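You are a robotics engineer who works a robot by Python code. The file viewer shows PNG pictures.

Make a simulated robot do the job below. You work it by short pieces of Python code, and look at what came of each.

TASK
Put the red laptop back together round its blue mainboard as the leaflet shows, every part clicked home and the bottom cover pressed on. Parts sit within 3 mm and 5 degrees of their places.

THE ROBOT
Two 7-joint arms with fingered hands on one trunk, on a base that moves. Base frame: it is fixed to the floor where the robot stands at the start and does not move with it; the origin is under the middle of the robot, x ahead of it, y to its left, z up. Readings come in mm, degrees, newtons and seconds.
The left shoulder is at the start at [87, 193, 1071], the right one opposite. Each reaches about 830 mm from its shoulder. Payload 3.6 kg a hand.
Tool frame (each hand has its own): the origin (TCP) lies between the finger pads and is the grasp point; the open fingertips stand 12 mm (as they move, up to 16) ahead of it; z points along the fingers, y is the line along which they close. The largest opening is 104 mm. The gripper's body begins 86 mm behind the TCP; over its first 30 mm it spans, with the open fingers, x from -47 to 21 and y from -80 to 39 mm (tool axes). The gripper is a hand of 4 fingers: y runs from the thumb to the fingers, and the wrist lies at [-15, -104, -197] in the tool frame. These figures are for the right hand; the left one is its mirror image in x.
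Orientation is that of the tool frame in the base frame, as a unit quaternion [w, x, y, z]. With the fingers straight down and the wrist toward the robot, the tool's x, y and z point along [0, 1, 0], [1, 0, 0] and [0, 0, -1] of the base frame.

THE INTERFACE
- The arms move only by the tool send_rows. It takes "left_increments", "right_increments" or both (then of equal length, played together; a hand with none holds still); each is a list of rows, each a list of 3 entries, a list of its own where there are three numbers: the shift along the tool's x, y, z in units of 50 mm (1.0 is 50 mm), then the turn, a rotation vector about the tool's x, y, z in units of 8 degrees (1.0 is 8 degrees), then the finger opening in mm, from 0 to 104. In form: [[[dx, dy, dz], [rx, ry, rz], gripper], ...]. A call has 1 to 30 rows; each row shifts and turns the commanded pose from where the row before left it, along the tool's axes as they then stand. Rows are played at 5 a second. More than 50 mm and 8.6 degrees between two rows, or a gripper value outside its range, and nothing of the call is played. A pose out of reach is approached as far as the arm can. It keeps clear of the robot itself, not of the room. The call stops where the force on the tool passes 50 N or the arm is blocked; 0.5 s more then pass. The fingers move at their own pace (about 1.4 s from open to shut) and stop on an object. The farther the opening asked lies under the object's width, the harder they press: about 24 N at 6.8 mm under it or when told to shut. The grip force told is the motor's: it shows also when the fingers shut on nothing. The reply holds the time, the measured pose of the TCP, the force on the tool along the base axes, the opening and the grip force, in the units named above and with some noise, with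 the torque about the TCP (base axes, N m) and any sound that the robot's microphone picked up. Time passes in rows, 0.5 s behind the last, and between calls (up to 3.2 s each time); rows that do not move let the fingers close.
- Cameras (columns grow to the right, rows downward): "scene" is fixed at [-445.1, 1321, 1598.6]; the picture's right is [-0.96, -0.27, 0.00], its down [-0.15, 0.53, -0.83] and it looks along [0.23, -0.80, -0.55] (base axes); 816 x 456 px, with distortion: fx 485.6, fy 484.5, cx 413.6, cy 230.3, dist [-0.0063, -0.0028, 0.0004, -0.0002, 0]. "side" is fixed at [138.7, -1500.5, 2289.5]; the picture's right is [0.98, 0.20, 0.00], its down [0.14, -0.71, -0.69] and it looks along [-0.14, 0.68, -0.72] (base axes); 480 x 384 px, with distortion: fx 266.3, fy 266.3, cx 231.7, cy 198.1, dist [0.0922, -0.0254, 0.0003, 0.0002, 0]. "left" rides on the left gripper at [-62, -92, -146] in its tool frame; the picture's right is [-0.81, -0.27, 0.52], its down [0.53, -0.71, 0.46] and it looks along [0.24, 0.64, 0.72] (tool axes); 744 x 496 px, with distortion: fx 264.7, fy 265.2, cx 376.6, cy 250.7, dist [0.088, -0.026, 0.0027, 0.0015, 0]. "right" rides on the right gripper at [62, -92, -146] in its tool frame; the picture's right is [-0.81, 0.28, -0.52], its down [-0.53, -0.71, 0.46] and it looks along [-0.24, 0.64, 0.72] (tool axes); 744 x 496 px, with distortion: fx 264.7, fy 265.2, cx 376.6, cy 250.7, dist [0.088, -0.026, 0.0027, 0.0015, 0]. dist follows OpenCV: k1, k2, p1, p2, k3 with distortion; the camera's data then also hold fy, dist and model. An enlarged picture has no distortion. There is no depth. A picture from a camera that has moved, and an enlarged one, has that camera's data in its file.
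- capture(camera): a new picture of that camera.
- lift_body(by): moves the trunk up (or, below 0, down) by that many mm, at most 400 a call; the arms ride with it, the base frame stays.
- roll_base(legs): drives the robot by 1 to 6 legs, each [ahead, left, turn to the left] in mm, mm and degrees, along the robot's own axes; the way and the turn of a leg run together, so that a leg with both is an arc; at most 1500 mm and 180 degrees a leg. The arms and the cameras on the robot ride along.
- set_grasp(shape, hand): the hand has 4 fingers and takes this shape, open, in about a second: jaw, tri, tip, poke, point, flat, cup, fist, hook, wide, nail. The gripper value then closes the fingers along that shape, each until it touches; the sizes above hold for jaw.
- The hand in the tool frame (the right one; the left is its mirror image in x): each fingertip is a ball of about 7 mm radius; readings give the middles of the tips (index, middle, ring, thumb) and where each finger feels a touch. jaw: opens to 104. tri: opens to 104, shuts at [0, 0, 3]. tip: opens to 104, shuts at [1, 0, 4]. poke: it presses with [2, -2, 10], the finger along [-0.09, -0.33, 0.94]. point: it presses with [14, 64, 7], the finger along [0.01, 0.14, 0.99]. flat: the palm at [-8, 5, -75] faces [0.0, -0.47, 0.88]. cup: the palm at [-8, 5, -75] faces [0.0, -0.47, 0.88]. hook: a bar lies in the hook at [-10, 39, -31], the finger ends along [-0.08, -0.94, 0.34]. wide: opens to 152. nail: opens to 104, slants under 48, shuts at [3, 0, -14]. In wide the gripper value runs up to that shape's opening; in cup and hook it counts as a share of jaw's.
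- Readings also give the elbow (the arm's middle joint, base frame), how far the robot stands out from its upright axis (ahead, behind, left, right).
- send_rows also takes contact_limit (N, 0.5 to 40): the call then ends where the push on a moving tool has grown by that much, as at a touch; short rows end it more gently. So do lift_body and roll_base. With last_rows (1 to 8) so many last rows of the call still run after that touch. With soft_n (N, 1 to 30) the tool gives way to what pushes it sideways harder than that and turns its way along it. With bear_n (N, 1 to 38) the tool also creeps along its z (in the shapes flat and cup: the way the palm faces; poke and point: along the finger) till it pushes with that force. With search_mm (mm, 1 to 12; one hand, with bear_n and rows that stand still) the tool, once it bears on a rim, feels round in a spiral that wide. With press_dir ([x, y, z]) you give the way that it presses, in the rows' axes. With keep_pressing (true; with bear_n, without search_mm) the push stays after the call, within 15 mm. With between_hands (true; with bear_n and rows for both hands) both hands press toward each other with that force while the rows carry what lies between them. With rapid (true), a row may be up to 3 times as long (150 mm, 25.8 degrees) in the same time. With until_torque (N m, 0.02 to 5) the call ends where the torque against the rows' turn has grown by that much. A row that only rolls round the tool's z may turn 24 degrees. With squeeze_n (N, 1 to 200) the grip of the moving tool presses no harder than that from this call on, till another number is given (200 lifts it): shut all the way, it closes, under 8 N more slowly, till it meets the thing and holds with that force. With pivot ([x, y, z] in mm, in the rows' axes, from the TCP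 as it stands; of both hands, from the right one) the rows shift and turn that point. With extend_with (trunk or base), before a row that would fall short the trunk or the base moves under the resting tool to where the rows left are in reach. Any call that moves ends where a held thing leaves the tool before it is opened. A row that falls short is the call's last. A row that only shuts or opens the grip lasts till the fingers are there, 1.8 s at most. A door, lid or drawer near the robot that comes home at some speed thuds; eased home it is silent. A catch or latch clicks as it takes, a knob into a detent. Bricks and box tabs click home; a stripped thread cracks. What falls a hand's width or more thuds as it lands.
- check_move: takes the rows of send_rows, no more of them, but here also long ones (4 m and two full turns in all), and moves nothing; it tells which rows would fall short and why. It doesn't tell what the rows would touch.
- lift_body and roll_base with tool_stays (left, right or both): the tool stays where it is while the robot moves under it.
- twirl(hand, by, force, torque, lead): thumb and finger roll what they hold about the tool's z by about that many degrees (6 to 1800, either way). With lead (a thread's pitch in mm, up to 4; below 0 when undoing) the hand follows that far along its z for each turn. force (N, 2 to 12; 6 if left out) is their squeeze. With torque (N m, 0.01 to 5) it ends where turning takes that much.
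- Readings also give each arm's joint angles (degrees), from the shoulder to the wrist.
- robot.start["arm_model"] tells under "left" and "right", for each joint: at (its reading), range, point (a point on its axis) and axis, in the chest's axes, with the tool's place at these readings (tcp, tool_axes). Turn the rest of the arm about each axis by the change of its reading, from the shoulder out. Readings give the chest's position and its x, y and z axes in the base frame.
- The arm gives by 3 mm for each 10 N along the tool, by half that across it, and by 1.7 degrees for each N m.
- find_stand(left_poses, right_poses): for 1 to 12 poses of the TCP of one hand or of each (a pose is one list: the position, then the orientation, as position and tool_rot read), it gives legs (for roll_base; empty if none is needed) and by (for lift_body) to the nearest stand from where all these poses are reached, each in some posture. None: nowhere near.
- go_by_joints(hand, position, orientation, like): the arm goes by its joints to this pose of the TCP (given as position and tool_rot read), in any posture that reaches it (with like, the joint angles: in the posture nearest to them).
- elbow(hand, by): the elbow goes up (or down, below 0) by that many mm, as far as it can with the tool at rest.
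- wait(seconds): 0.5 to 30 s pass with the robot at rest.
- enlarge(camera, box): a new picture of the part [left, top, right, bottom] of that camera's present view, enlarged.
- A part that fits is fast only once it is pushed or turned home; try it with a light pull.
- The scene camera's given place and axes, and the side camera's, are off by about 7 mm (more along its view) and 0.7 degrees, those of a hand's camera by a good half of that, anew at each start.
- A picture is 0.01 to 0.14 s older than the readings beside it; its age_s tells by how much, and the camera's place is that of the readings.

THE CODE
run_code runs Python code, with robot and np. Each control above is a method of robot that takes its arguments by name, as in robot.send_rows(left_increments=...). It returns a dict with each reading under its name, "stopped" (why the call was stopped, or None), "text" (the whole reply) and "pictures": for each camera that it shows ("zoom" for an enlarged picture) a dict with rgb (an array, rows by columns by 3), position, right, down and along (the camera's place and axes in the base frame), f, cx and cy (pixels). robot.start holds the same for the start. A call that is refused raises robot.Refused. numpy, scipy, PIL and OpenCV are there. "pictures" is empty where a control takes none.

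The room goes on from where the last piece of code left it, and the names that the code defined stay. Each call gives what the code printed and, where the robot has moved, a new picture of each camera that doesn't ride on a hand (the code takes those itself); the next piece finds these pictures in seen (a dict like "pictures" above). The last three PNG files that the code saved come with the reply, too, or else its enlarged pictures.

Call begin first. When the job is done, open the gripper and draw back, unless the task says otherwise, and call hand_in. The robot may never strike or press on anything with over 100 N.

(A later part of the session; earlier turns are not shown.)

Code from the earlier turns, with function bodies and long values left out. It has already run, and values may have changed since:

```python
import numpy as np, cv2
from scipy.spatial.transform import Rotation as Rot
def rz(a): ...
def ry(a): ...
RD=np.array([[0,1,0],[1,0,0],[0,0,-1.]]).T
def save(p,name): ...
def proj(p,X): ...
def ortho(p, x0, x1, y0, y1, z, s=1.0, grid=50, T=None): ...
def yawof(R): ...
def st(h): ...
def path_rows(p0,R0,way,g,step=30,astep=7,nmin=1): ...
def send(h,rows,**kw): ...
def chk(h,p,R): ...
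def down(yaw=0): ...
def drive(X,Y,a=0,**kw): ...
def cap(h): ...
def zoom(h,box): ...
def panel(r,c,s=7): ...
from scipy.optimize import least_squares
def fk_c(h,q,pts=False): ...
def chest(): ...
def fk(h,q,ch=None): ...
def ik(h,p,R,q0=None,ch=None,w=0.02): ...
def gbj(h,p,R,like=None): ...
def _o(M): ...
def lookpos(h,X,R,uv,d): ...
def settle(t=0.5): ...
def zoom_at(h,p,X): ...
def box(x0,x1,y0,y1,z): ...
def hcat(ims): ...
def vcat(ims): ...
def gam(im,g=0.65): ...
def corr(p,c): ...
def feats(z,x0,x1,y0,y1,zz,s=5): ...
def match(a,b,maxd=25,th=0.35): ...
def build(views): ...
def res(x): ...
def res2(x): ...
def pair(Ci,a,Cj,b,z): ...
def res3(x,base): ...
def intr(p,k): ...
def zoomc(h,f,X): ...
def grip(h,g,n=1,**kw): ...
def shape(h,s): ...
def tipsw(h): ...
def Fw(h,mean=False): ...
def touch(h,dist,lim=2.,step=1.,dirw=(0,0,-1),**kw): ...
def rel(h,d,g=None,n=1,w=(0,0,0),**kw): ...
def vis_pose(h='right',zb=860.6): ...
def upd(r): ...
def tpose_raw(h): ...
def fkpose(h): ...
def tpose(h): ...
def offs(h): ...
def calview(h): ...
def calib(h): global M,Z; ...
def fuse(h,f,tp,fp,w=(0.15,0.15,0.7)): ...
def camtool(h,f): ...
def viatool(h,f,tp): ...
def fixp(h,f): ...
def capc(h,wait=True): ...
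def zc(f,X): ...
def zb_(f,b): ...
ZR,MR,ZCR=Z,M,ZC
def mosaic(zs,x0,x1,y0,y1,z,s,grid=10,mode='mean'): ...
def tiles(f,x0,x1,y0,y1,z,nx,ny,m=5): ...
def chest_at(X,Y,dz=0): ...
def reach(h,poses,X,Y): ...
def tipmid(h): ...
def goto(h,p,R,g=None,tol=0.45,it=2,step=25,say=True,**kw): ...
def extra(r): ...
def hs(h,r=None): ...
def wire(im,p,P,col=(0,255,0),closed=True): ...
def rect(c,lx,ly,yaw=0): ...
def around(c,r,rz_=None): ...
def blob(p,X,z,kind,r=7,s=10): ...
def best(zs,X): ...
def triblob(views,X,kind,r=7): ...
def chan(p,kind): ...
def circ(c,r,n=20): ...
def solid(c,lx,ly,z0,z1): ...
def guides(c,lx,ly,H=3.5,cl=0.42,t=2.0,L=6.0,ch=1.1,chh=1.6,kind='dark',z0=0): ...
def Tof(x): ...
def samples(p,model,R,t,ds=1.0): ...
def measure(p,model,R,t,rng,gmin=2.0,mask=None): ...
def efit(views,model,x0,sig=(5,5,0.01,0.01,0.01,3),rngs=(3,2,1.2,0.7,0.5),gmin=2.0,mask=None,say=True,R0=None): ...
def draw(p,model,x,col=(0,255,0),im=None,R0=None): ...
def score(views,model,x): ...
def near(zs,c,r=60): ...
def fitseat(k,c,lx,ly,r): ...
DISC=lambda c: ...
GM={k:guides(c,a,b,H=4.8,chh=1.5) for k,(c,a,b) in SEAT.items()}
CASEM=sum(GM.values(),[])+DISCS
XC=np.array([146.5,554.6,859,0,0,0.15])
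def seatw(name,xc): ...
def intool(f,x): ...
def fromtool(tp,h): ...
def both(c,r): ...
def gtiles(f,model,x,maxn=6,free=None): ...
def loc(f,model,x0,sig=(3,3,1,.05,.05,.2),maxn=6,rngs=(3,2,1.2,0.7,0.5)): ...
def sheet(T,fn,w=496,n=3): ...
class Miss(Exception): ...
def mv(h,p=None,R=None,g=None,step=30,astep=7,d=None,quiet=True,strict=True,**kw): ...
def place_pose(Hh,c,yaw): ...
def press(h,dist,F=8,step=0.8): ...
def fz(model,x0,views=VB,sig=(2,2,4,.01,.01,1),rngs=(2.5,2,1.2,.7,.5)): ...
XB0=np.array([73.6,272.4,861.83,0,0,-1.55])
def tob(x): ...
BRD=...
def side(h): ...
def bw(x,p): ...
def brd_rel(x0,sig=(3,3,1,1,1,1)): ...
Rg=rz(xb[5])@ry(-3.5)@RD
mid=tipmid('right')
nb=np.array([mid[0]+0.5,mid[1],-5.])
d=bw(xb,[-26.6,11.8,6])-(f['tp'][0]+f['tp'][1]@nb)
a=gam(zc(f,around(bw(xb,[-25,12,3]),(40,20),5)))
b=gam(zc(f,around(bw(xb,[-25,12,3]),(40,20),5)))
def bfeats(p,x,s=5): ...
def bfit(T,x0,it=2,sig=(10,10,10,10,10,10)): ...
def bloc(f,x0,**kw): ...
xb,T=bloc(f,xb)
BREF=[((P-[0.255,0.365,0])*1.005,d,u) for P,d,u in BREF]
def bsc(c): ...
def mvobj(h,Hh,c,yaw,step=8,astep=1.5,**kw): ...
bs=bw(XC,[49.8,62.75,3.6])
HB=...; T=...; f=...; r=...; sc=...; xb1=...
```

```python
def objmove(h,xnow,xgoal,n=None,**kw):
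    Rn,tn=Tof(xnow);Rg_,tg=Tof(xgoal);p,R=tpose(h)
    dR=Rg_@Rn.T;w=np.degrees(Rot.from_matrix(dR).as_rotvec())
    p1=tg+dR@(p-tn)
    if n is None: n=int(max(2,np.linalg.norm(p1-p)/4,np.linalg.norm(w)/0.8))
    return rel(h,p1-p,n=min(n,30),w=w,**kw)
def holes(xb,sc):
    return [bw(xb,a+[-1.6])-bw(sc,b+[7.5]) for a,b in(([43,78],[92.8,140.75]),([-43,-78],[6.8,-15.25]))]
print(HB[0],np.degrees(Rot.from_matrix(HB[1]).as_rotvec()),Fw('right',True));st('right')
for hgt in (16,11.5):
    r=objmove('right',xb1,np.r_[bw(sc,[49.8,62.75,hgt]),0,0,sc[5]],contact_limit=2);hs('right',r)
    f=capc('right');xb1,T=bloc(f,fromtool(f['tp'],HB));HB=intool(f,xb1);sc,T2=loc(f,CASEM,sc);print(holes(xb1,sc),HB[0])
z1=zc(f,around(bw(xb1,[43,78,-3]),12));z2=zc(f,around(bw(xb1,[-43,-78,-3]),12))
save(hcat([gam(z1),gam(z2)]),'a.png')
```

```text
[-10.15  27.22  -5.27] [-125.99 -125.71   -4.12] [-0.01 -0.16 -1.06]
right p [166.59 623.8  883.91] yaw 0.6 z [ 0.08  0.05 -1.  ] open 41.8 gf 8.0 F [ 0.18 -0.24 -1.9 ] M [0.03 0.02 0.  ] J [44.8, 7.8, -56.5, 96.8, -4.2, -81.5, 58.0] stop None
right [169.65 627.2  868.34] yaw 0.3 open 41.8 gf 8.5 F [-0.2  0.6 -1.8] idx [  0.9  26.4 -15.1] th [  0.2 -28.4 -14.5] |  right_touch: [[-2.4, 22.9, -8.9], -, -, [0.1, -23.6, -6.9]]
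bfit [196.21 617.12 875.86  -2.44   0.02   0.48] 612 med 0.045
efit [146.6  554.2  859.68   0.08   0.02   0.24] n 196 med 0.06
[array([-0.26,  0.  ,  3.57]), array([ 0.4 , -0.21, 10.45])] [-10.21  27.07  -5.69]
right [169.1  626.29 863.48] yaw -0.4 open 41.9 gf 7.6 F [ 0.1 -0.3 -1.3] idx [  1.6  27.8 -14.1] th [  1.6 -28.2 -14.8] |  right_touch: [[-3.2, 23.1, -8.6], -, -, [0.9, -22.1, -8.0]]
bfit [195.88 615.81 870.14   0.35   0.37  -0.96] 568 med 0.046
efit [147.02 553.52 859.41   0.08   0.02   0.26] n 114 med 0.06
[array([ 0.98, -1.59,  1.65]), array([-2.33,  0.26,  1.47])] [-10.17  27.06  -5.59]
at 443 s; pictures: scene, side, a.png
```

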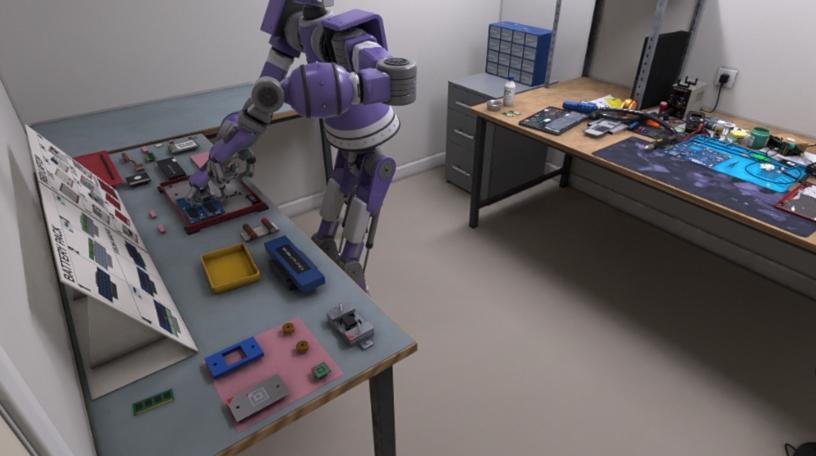

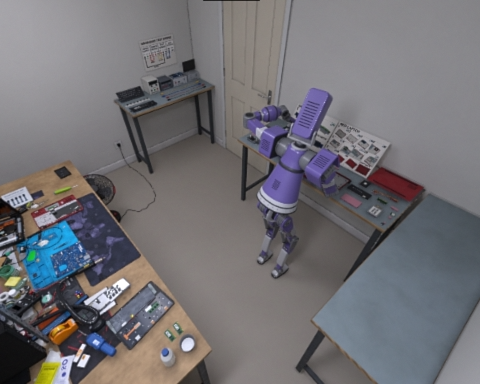

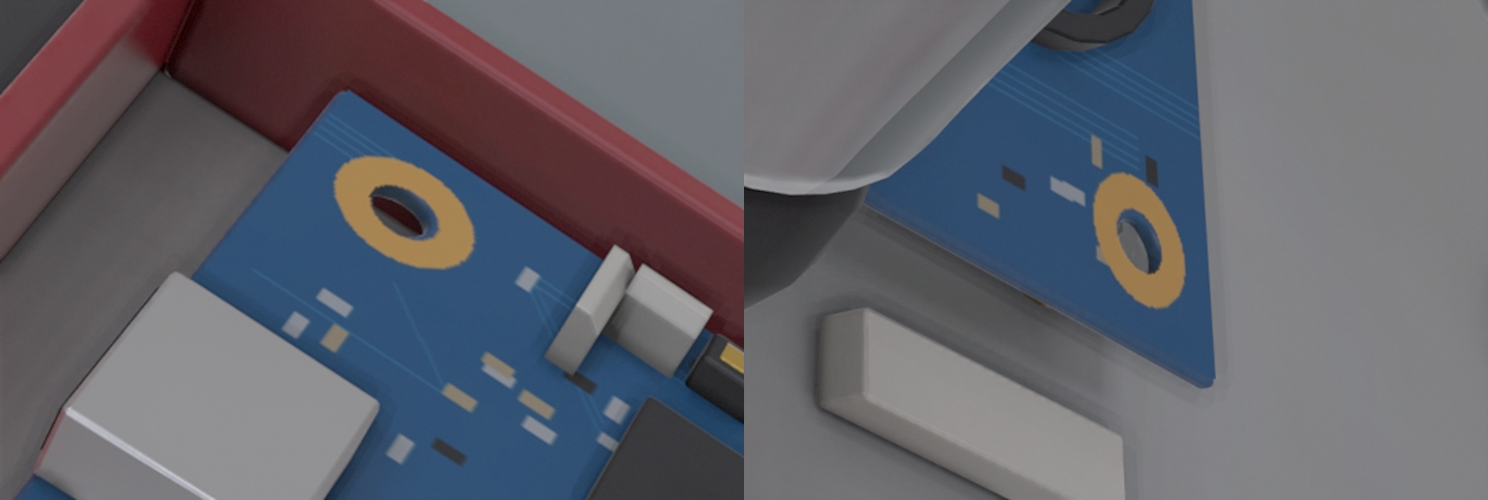

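```python
for it in range(4):
    tgt=np.r_[bw(sc,[49.8,62.75,11.0]),xb1[3],xb1[4],sc[5]]
    r=objmove('right',xb1,tgt,n=3)
    f=capc('right');xb1,T=bloc(f,fromtool(f['tp'],HB));HB=intool(f,xb1);sc,T2=loc(f,CASEM,sc);Hs=holes(xb1,sc);print(Hs,Fw('right',True))
    if max(np.linalg.norm(h[:2]) for h in Hs)<0.85: break
if max(np.linalg.norm(h[:2]) for h in Hs)<1.0:
    r=touch('right',8,2,0.5);hs('right',r)
    f=capc('right');xb1,T=bloc(f,fromtool(f['tp'],HB));HB=intool(f,xb1);sc,T2=loc(f,CASEM,sc);Hs=holes(xb1,sc);print(Hs,Fw('right',True))
z1=zc(f,around(bw(xb1,[43,78,-3]),12));z2=zc(f,around(bw(xb1,[-43,-78,-3]),12))
save(hcat([gam(z1),gam(z2)]),'a.png')
```

```text
bfit [197.39 617.42 871.1    0.33   0.51   0.43] 586 med 0.043
efit [146.73 554.26 859.62   0.1    0.02   0.23] n 193 med 0.05
[array([0.81, 0.39, 2.23]), array([1.37, 0.08, 2.34])] [ 0.31 -0.27 -1.08]
bfit [195.82 617.03 870.73   0.3    0.5    0.39] 610 med 0.045
efit [146.57 554.1  859.65   0.1    0.03   0.19] n 179 med 0.05
[array([-0.62,  0.19,  1.81]), array([-0.09, -0.1 ,  1.96])] [ 0.22 -0.09 -0.52]
touch [168.9  626.78 860.74] F [-0.09  0.94 -0.5 ] M [ 0.03 -0.02 -0.01] open 42.1 | stopped in row 9 (right hand): the force on the tool changed by as much as was asked; the commanded pose now lies on the row's line, as far along as the tool got | right_touch: [[-2.1, 23.1, -7.3], -, -, [1.4, -22.8, -8.0]]
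right [168.9  626.78 860.74] yaw 1.0 open 42.1 gf 8.3 F [-0.09  0.94 -0.5 ] idx [  1.6  27.8 -14.1] th [  1.6 -28.2 -14.8] | stopped in row 9 (right hand): the force on the tool changed by as much as was asked; the commanded pose now lies on the right_touch: [[-2.1, 23.1, -7.3], -, -, [1.4, -22.8, -8.0]]
bfit [196.08 616.61 867.18  -0.24   0.72   0.21] 619 med 0.046
efit [146.9  553.63 859.51   0.1    0.03   0.31] n 123 med 0.06
[array([-0.18, -0.1 , -2.51]), array([-0.43,  0.04, -0.54])] [-0.11  0.05 -1.01]
at 449 s; pictures: scene, side, a.png
```

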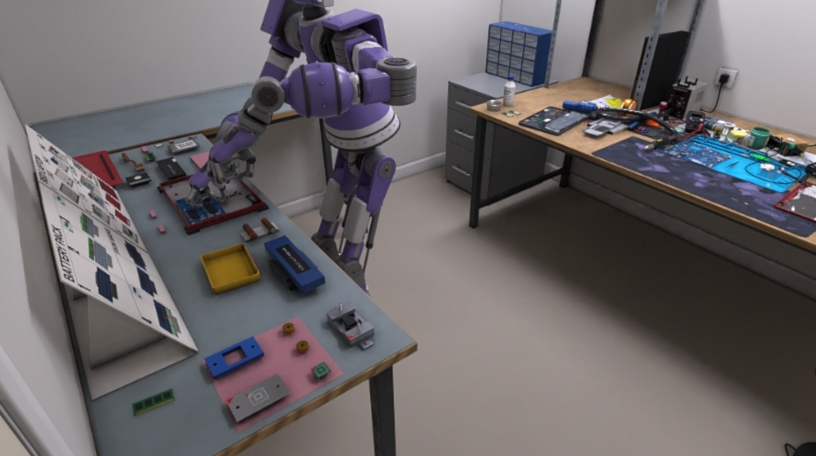

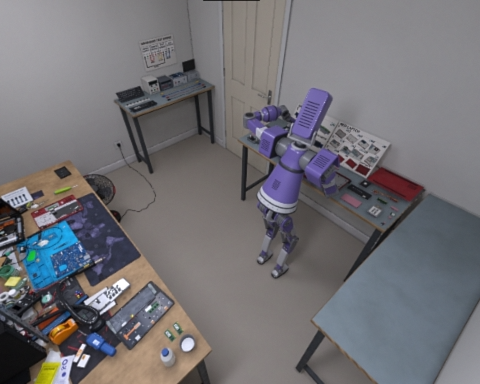

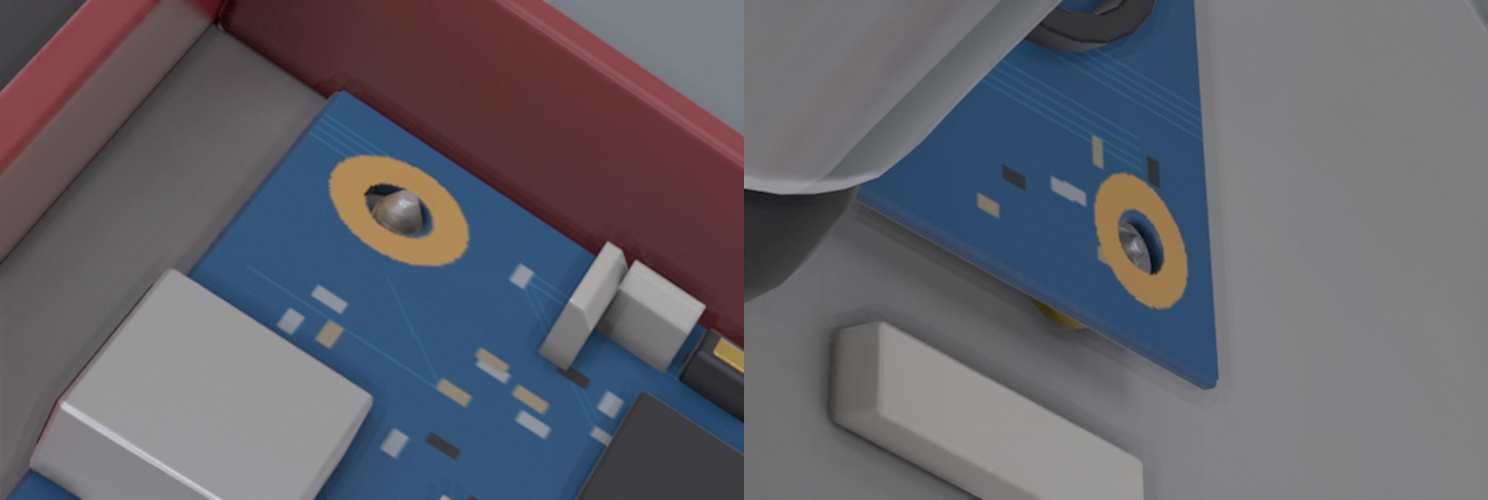

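```python
r=touch('right',5,3.5,0.5);hs('right',r)
f=capc('right');xb1,T=bloc(f,fromtool(f['tp'],HB));HB=intool(f,xb1);sc,T2=loc(f,CASEM,sc);Hs=holes(xb1,sc);print(Hs,Fw('right',True))
z1=zc(f,around(bw(xb1,[43,78,-3]),12));z2=zc(f,around(bw(xb1,[-43,-78,-3]),12))
save(hcat([gam(z1),gam(z2)]),'a.png')
```

```text
touch [169.48 626.06 855.14] F [-1.84 -3.03 -0.1 ] M [ 0.07 -0.04 -0.02] open 42.1 | None | right_touch: [[-3.1, 23.5, -9.1], -, -, [0.9, -23.1, -7.7]] | heard: snap
right [169.48 626.06 855.14] yaw 1.0 open 42.1 gf 8.1 F [-1.84 -3.03 -0.1 ] idx [  0.5  28.2 -15.3] th [  1.1 -28.5 -13.9] |  right_touch: [[-3.1, 23.5, -9.1], -, -, [0.9, -23.1, -7.7]] | heard: snap
bfit [196.75 616.62 863.14  -0.04  -0.05   0.31] 526 med 0.050
efit [147.03 554.2  859.71   0.1    0.04   0.33] n 124 med 0.06
[array([ 0.32, -0.62, -5.88]), array([ 0.25, -0.59, -5.61])] [ 0.8  -2.32 -0.76]
at 451 s; pictures: scene, side, a.png
```

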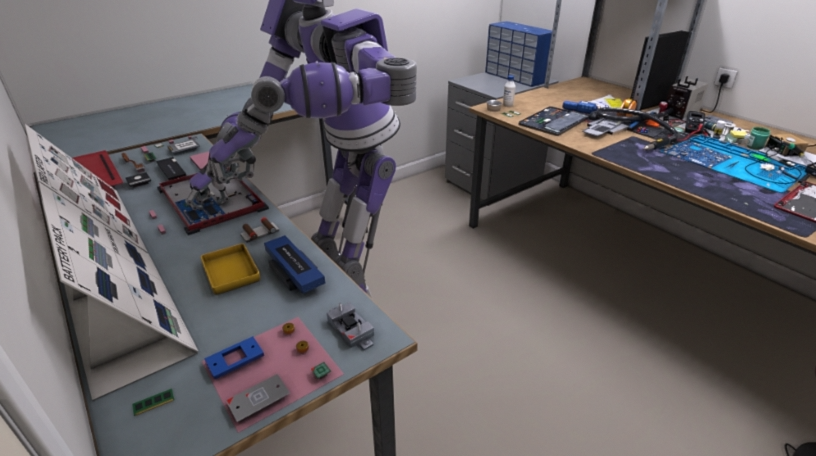

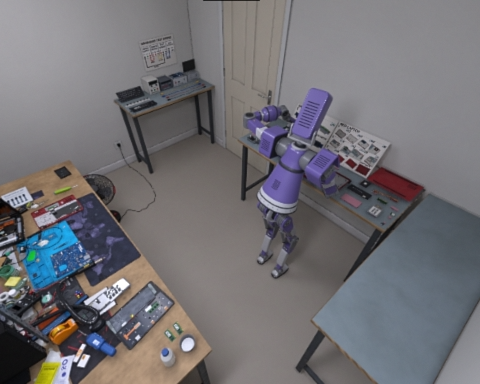

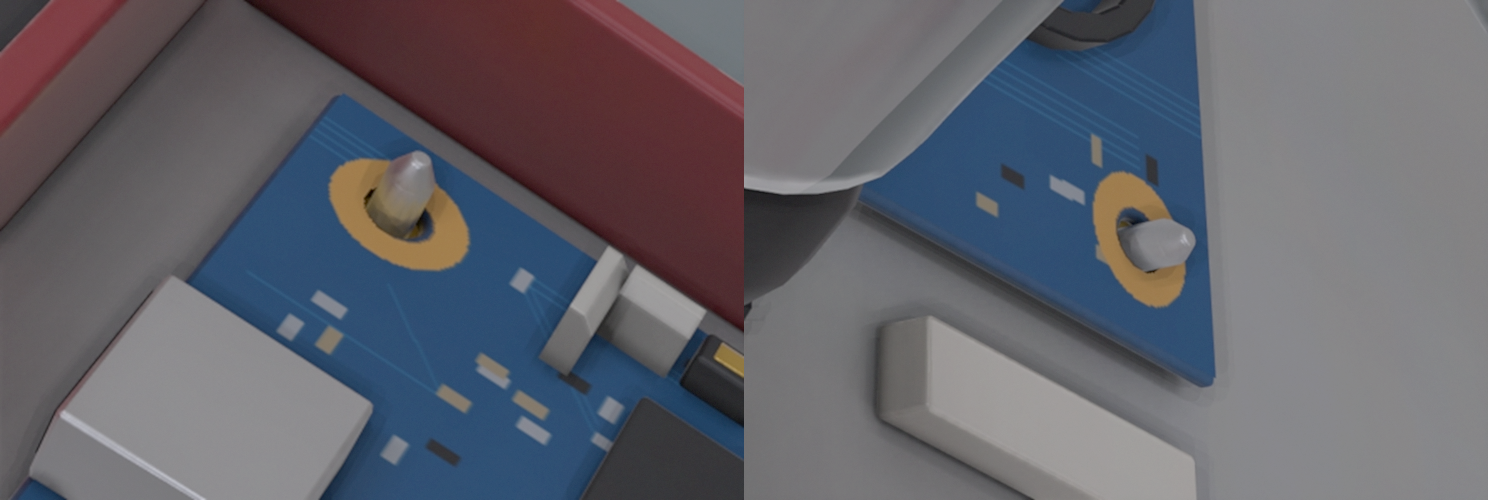

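```python
r=rel('right',[0,0,0.5],g=47,n=4);hs('right',r)
r=rel('right',[0,0,6],n=4,contact_limit=4);hs('right',r)
r=rel('right',[0,0,50],n=3)
shape('right','tip');grip('right',40,squeeze_n=10)
mv('right',[200,520,960],down(10))
f=capc('right');XB,T=bloc(f,xb1);sc,T2=loc(f,CASEM,sc);R_,t_=Tof(sc);print('board in case',R_.T@(XB[:3]-t_),XB[5]-sc[5])
mv('right',[200,300,1000],down(0))
drive(-270,440)
PV=[]
for p,yaw in(([300,200,960],0),([290,60,970],-10),([160,20,960],0),([170,190,960],-20)):
    mv('right',p,down(yaw));f=capc('right');PV.append((f,tiles(f,20,350,20,380,862,4,4)))
save(vcat([hcat([gam(PV[0][0]),gam(PV[1][0])]),hcat([gam(PV[2][0]),gam(PV[3][0])])]),'a.png')
save(mosaic(PV[1][1]+PV[2][1]+PV[0][1],20,380,0,390,862,3.6,20,'first'),'b.png')
```

```text
right [169.06 627.8  856.84] yaw 1.1 open 48.1 gf 0.0 F [0.2 0.4 0.4] idx [  0.7  30.6 -14. ] th [  1.  -30.9 -14. ] |  
right [168.81 627.37 862.11] yaw 1.1 open 48.1 gf 0.2 F [ 0.66  0.62 -0.2 ] idx [  0.7  30.6 -14. ] th [  1.  -30.9 -14. ] |  
bfit [196.27 617.2  862.29  -0.04   0.09   0.28] 1401 med 0.038
efit [146.61 554.31 859.33   0.1    0.05   0.26] n 322 med 0.07
board in case [49.94 62.67  2.89] 0.020025827382540773
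base [-270.7   445.03   -0.25] None
at 471 s; pictures: scene, side, a.png, b.png
```

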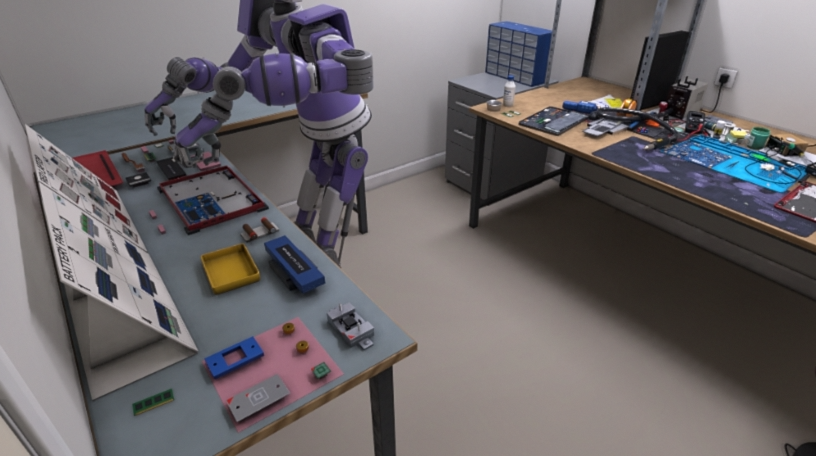

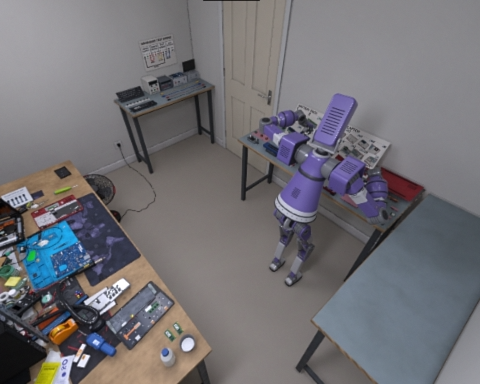

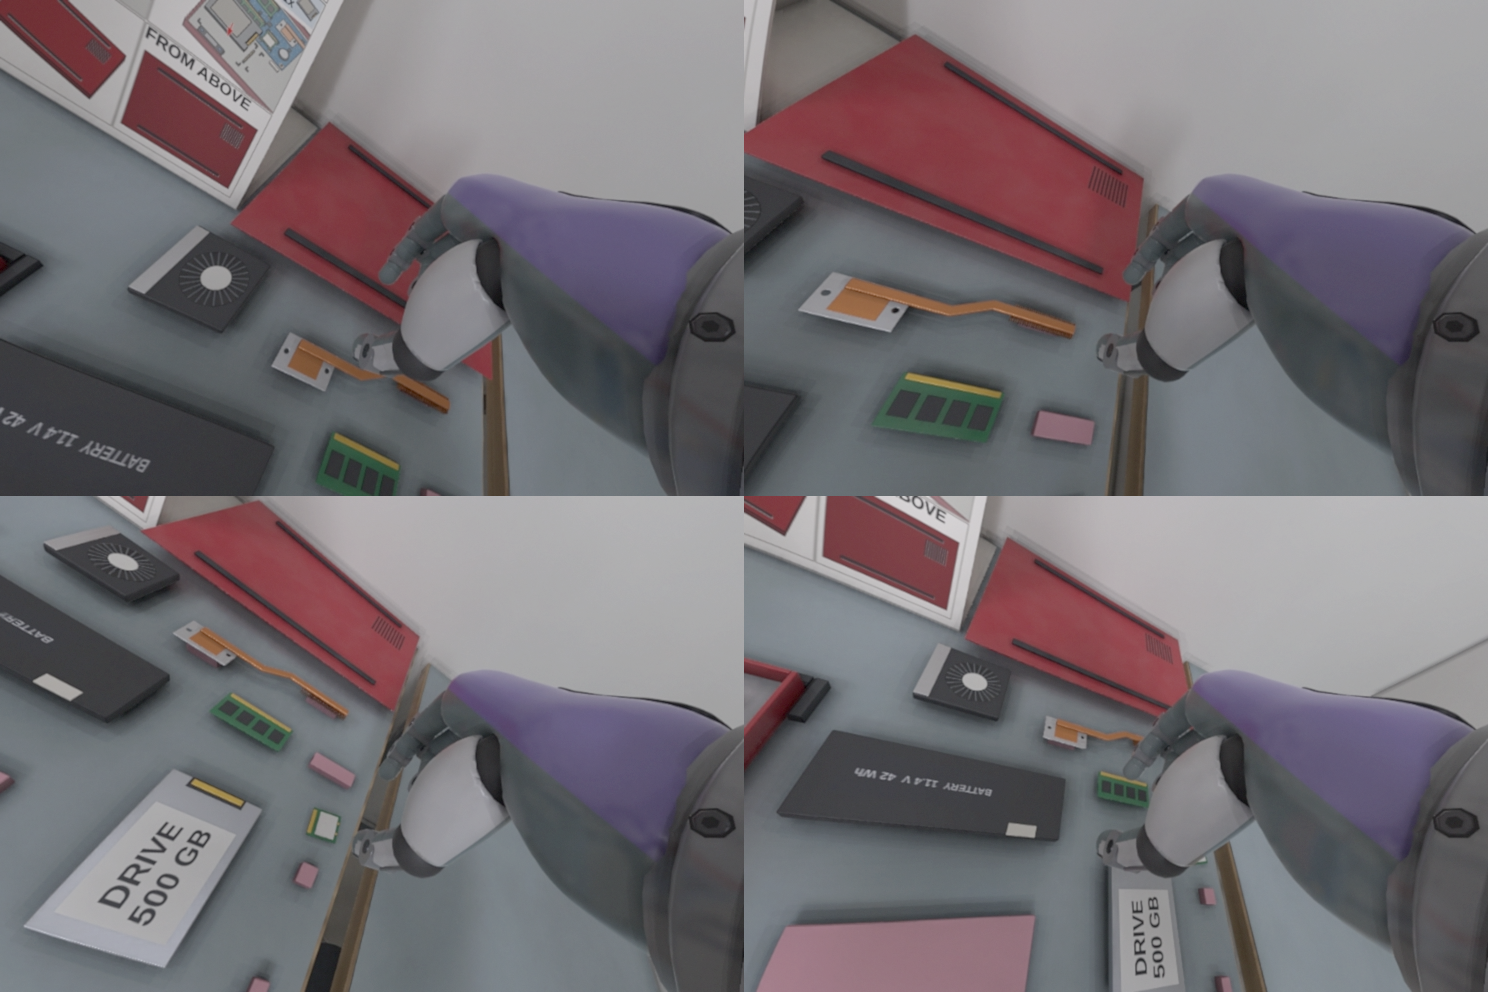

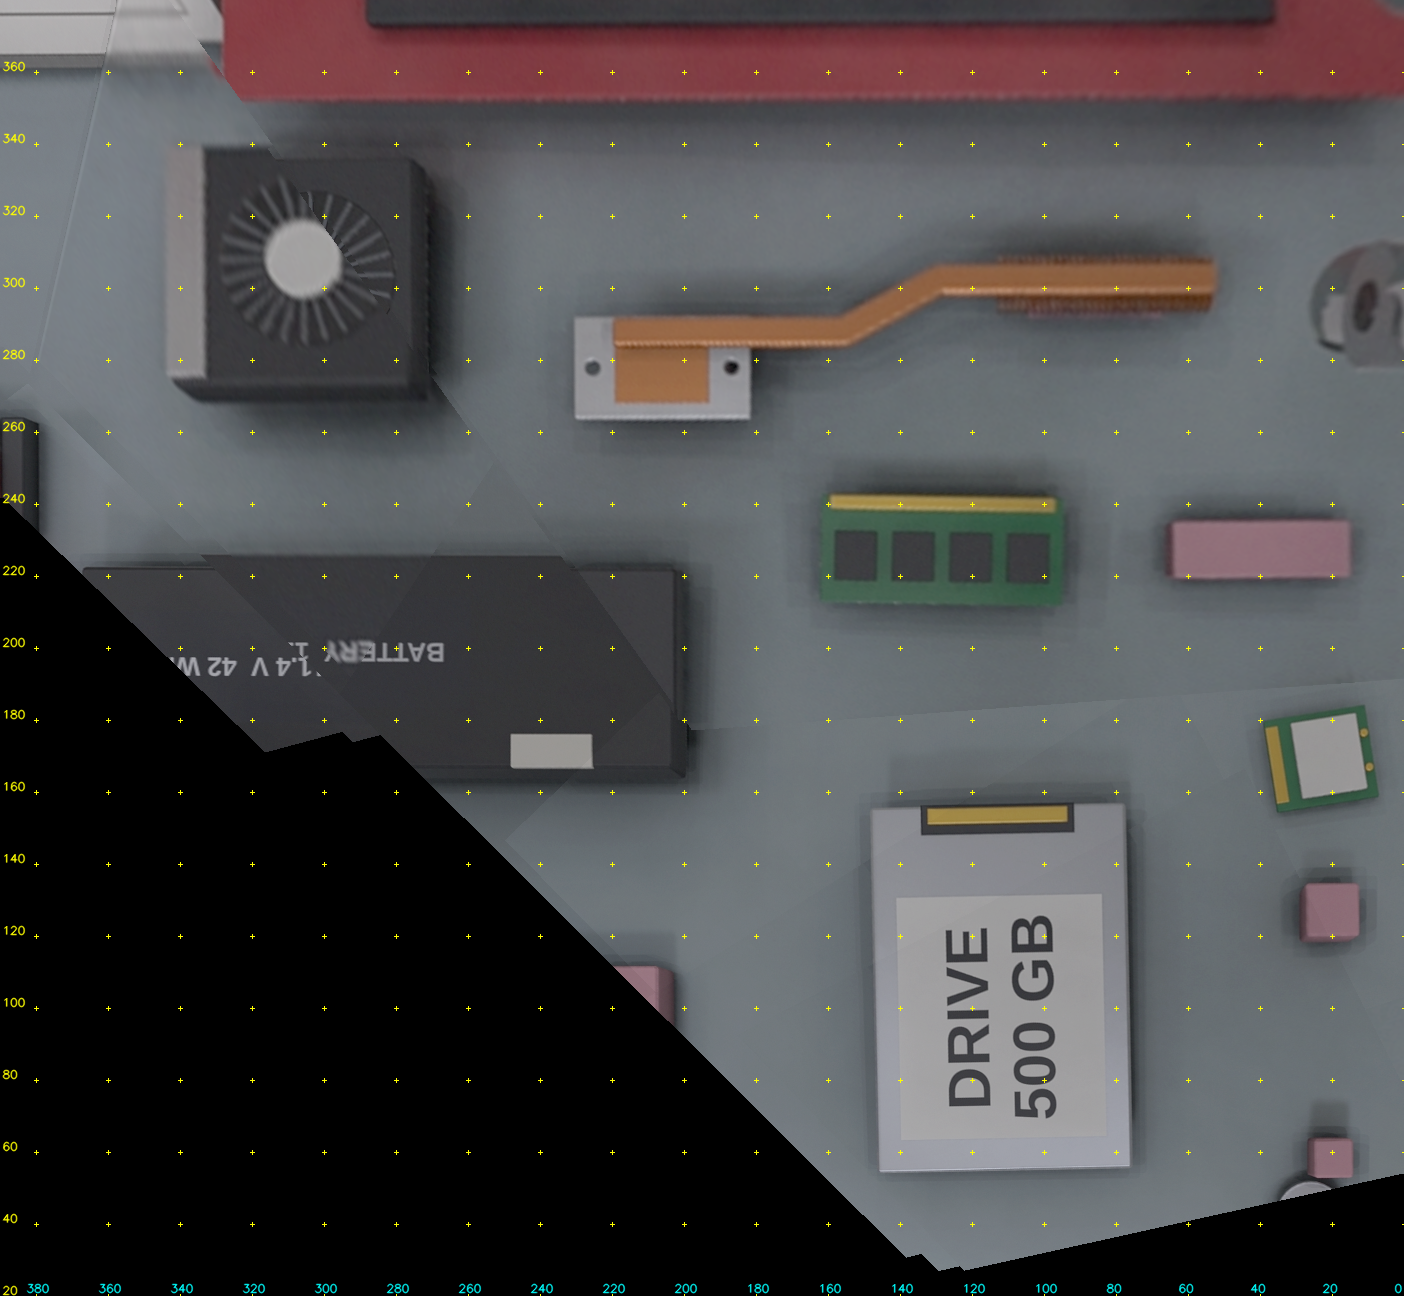

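```python
def allv(X,views=PV):
    return [p for p in (best(v[1],X) for v in views) if p is not None]
vs=allv([302,305,868]);print(len(vs))
xh=efit(vs,[(circ([0,0,0],10.8),'bright')],[301,303,868.5,0,0,0],sig=(5,5,5,.01,.01,.01),rngs=(5,3,2,1,.6))
mv('right',[250,250,960],down(40));mv('right',[300,300,925],down(90),g=84)
f=capc('right');z=zc(f,around(xh[:3],48,5))
xh=efit(vs+[z],[(circ([0,0,0],10.8),'bright')],xh,sig=(5,5,5,.01,.01,.01),rngs=(3,2,1,.6))
save(hcat([mosaic([z],255,345,260,350,xh[2],8,10),mosaic(PV[0][1],255,345,260,350,xh[2],8,10,'first')]),'a.png')
```

```text
3
efit [303.37 300.18 867.09  -0.     0.    -0.  ] n 128 med 0.17
efit [303.17 300.11 867.18  -0.     0.    -0.  ] n 166 med 0.17
at 476 s; pictures: scene, side, a.png
```

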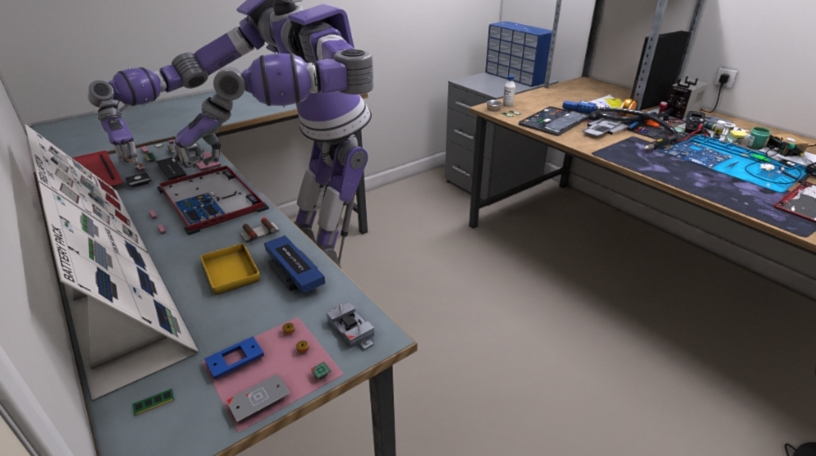

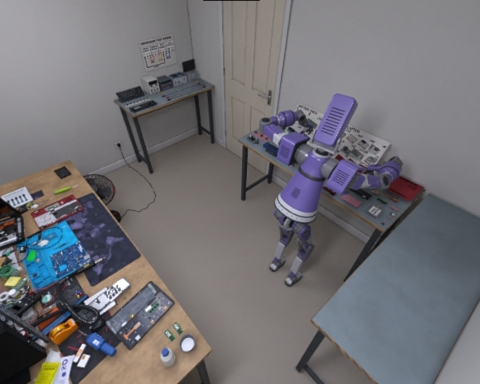

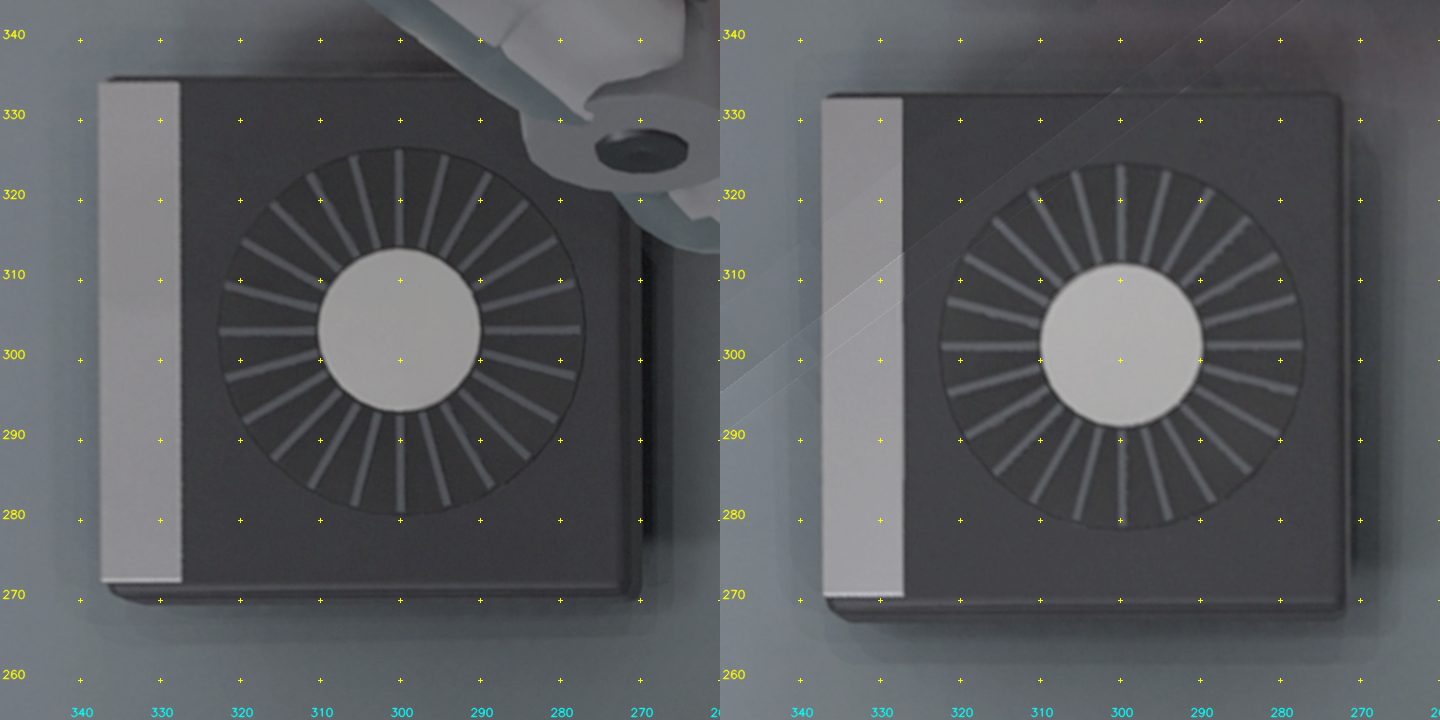

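```python
FAN=[(circ([-4.5,0,0],10.1,28),'bright'),(rect([27.9,0,0],10,62.3),'bright')]
FANB=[(solid([0,0],65.6,65.6,-6.8,-0.3),'dark')]
xf=efit([z],FAN,[303.8,304.6,867.2,0,0,90],sig=(3,3,1,.01,.01,2));print(f['tp'][0])
def approach(h,f,target,Rg,toolpt,n=None,**kw):
    # bring the tool point to target (in the frame of picture f), by a relative move
    p,R=f['tp'];w=np.degrees(Rot.from_matrix(Rg@R.T).as_rotvec());d=np.array(target,float)-Rg@np.array(toolpt,float)-p
    if n is None: n=int(max(2,np.linalg.norm(d)/10,np.linalg.norm(w)/3))
    return rel(h,d,n=n,w=w,**kw)
approach('right',f,bw(xf,[0,0,15]),down(xf[5]),[0.2,-1,3.5])
f=capc('right');z=zc(f,around(xf[:3],42,5));xf=efit([z],FAN,xf,sig=(3,3,1,.01,.01,2))
r=approach('right',f,bw(xf,[0,0,-2.2]),down(xf[5]),[0.2,-1,3.5],n=8,contact_limit=3);hs('right',r)
r=grip('right',40,squeeze_n=8);r=grip('right',40,n=3);hs('right',r)
f=capc('right');z=zc(f,around(xf[:3],42,5));xf=efit([z],FAN,xf,sig=(3,3,1,.01,.01,2));HF=intool(f,xf);print(HF[0])
r=rel('right',[0,0,8],n=4);r=settle(1);hs('right',r)
f=capc('right');z=zc(f,around(xf[:3]+[0,0,8],42,5));xf=efit([z],FAN,fromtool(f['tp'],HF),sig=(3,3,1,5,5,2));HF=intool(f,xf);print(HF[0])
save(draw(z,FAN+FANB,xf),'a.png')
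```

```text
efit [303.61 304.47 867.48   0.     0.    90.4 ] n 156 med 0.03
[300.06 299.04 926.21]
efit [302.79 304.63 867.18  -0.     0.    90.4 ] n 145 med 0.03
right [303.82 305.37 868.39] yaw 90.5 open 83.0 gf 0.0 F [ 0.26 -0.18  0.5 ] idx [ 0.3 49.5  4.5] th [  0.  -49.8   2.9] |  
right [303.9  305.43 868.44] yaw 90.5 open 61.8 gf 7.9 F [-0.29  0.08  0.42] idx [-0.3 35.6  4.3] th [  0.6 -39.5   2.8] |  left_mean force: [0.05, -0.03, 0.1] | right_mean force: [-0.24, -0.18, 0.42] | right_touch: [[0.3, 32.0, 3.8], -, -, [0.2, -33.4, 2.5]]
efit [303.03 303.85 867.49  -0.     0.    90.79] n 135 med 0.04
[ 0.96 -1.7   1.2 ]
right [304.39 305.17 877.21] yaw 90.6 open 61.8 gf 7.6 F [ 0.02  0.28 -0.34] idx [-0.3 35.6  4.3] th [  0.6 -39.5   2.8] |  left_mean force: [-0.04, -0.22, 0.3] | right_mean force: [-0.21, 0.18, -0.34] | right_touch: [[-0.1, 31.6, 3.9], -, -, [-0.5, -34.4, 3.1]]
efit [303.22 303.35 876.46  -0.37   0.36  90.59] n 132 med 0.03
[ 1.2  -1.89  0.91]
at 485 s; pictures: scene, side, a.png
```

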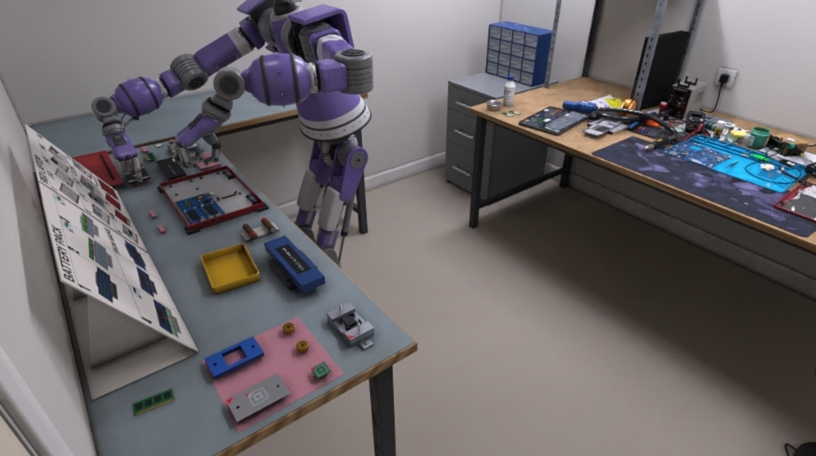

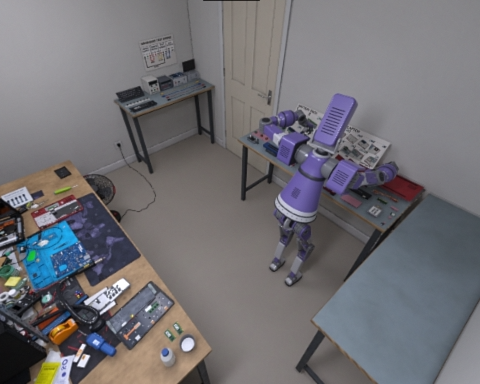

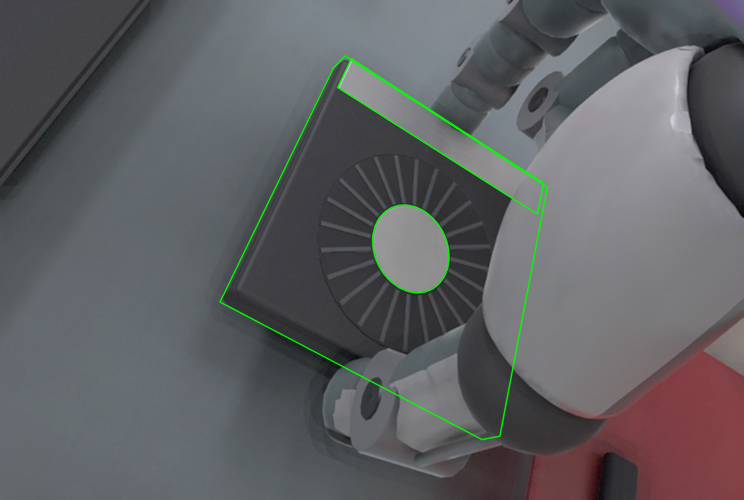

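```python
BIC=np.array([49.94,62.67,3.0])
CASEG=sum(GM.values(),[])
XC=np.array([146.7,554.3,859.1,0,0,0.22])
def b_from_c(sc): return np.r_[bw(sc,BIC),sc[3:5],sc[5]+0.02]
def c_from_b(xb): R,t=Tof(xb);return np.r_[t-R@BIC,xb[3:5],xb[5]-0.02]
def align(h,Hh,model,goal,zr,sig=(2,2,.5,3,3,2),tol=0.6,it=3,level=True,locf=None,n=None):
    # goal(case pose)-> wanted object pose; returns last measurement
    for i in range(it+1):
        f=capc(h);x0=fromtool(f['tp'],Hh);z=zc(f,around(x0[:3],zr,5))
        x=efit([z],model,x0,sig=sig);Hh=intool(f,x)
        sc=locf(f) if locf else loc(f,CASEG,XC)[0]
        g=goal(sc);d=x-g;d[5]=(d[5]+180)%360-180;print('   off',d,'F',Fw(h,True))
        if i==it or (np.linalg.norm(d[:2])<tol and abs(d[5])<0.6 and abs(d[2])<2 and (not level or np.abs(d[3:5]).max()<2)): break
        if not level: g[3:5]=x[3:5]
        r=objmove(h,x,g,n=n,contact_limit=4)
        if r['stopped']: hs(h,r)
    return f,z,x,sc,Hh
rel('right',[0,0,25],n=4)
sw=seatw('fan',XC)
mvobj('right',HF,[250,370,905],45,step=15,astep=5)
mvobj('right',HF,sw+[0,0,40],0.2,step=15,astep=5)
mvobj('right',HF,sw+[0,0,22],0.2,step=10)
f,z,xf,sc,HF=align('right',HF,FAN,lambda sc:np.r_[seatw('fan',sc)+[0,0,6.8+8],0,0,sc[5]],42)
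save(hcat([draw(f,CASEG,sc),draw(z,FAN+FANB,xf,im=draw(z,CASEG,sc,(255,0,0)))]),'a.png')
```

```text
efit [198.05 448.8  881.05  -0.71   0.05  -0.19] n 133 med 0.05
efit [147.2  554.04 857.79  -0.01  -0.01   0.26] n 157 med 0.04
   off [-0.22 -0.18  8.43 -0.71  0.05 -0.45] F [-0.16  0.13 -0.34]
efit [198.14 449.36 872.93   0.14   0.12   0.46] n 134 med 0.05
efit [147.2  554.48 857.79  -0.01  -0.     0.19] n 180 med 0.04
   off [-0.02  0.01  0.31  0.14  0.12  0.27] F [ 0.4  -0.1  -0.16]
at 493 s; pictures: scene, side, a.png
```

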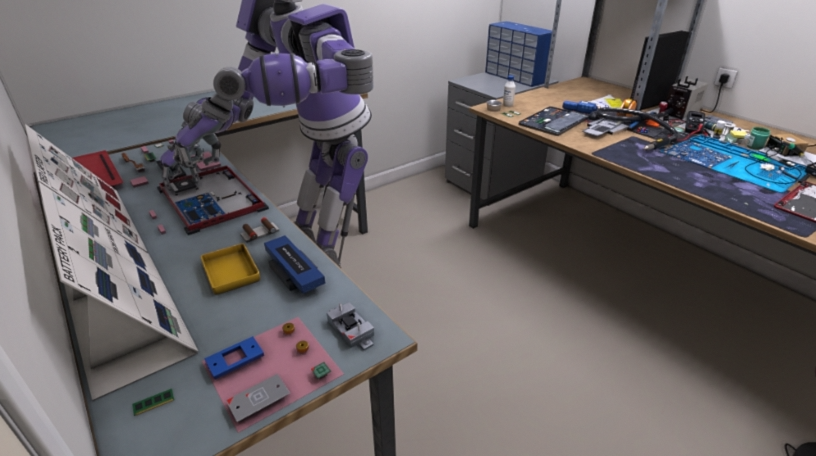

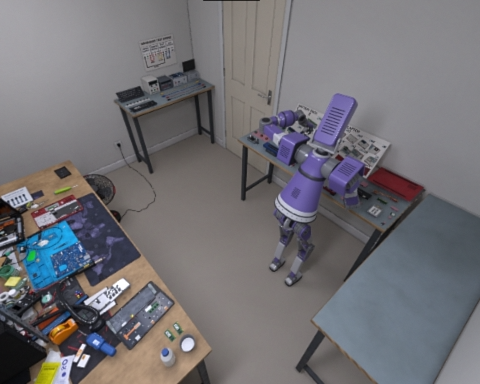

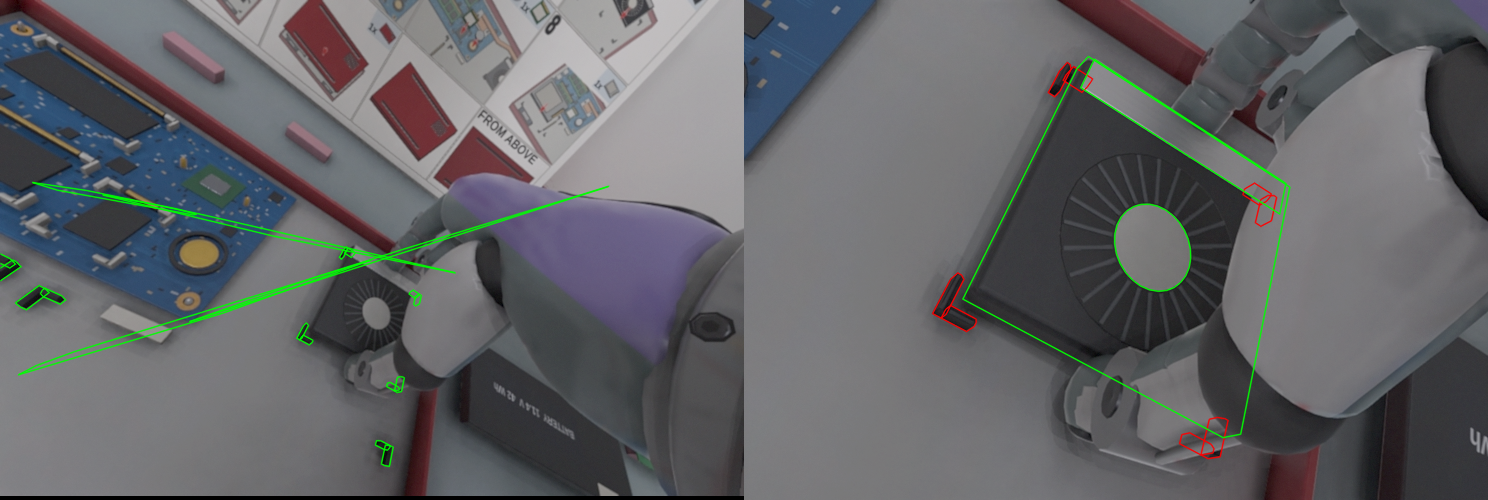

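```python
r=touch('right',9,3,0.6);snap='heard' in r['text']
f,z,xf,sc,HF=align('right',HF,FAN,lambda sc:np.r_[seatw('fan',sc)+[0,0,6.8],0,0,sc[5]],42,it=0)
r=rel('right',[0,0,0.3],g=74,n=4);hs('right',r)
r=rel('right',[0,0,25],n=4)
f=capc('right');z=zc(f,around(sw+[0,0,7],42,5));sc,T=loc(f,CASEG,sc)
xf=efit([z],FAN,np.r_[seatw('fan',sc)+[0,0,6.8],0,0,sc[5]],sig=(2,2,2,3,3,2));print(xf[:3]-seatw('fan',sc))
save(draw(z,FAN+FANB,xf,im=draw(z,CASEG,sc,(255,0,0))),'a.png')
```

```text
touch [198.81 449.02 871.58] F [ 0.29 -1.04  1.2 ] M [ 0.   -0.07 -0.03] open 59.1 | stopped in row 12 (right hand): the force on the tool changed by as much as was asked; the commanded pose now lies on the row's line, as far along as the tool got | right_touch: [[0.9, 33.4, 5.4], -, -, [0.0, -34.2, 3.4]]
efit [196.82 450.37 870.5   -1.77  -0.02   0.96] n 136 med 0.05
efit [146.24 555.15 859.46  -0.01  -0.     0.25] n 167 med 0.04
   off [-0.47  0.3   4.21 -1.77 -0.02  0.72] F [ 0.02 -1.29  0.8 ]
right [198.2  450.06 871.35] yaw 0.8 open 72.1 gf 0.0 F [-0.36  0.48  0.9 ] idx [ 0.8 44.3  4.4] th [ -0.5 -45.2   2.8] |  
efit [146.48 554.66 858.78  -0.03  -0.03   0.23] n 200 med 0.04
efit [196.76 449.87 867.58   0.03  -0.02   0.52] n 156 med 0.04
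[-0.74  0.3   8.72]
at 500 s; pictures: scene, side, a.png
```

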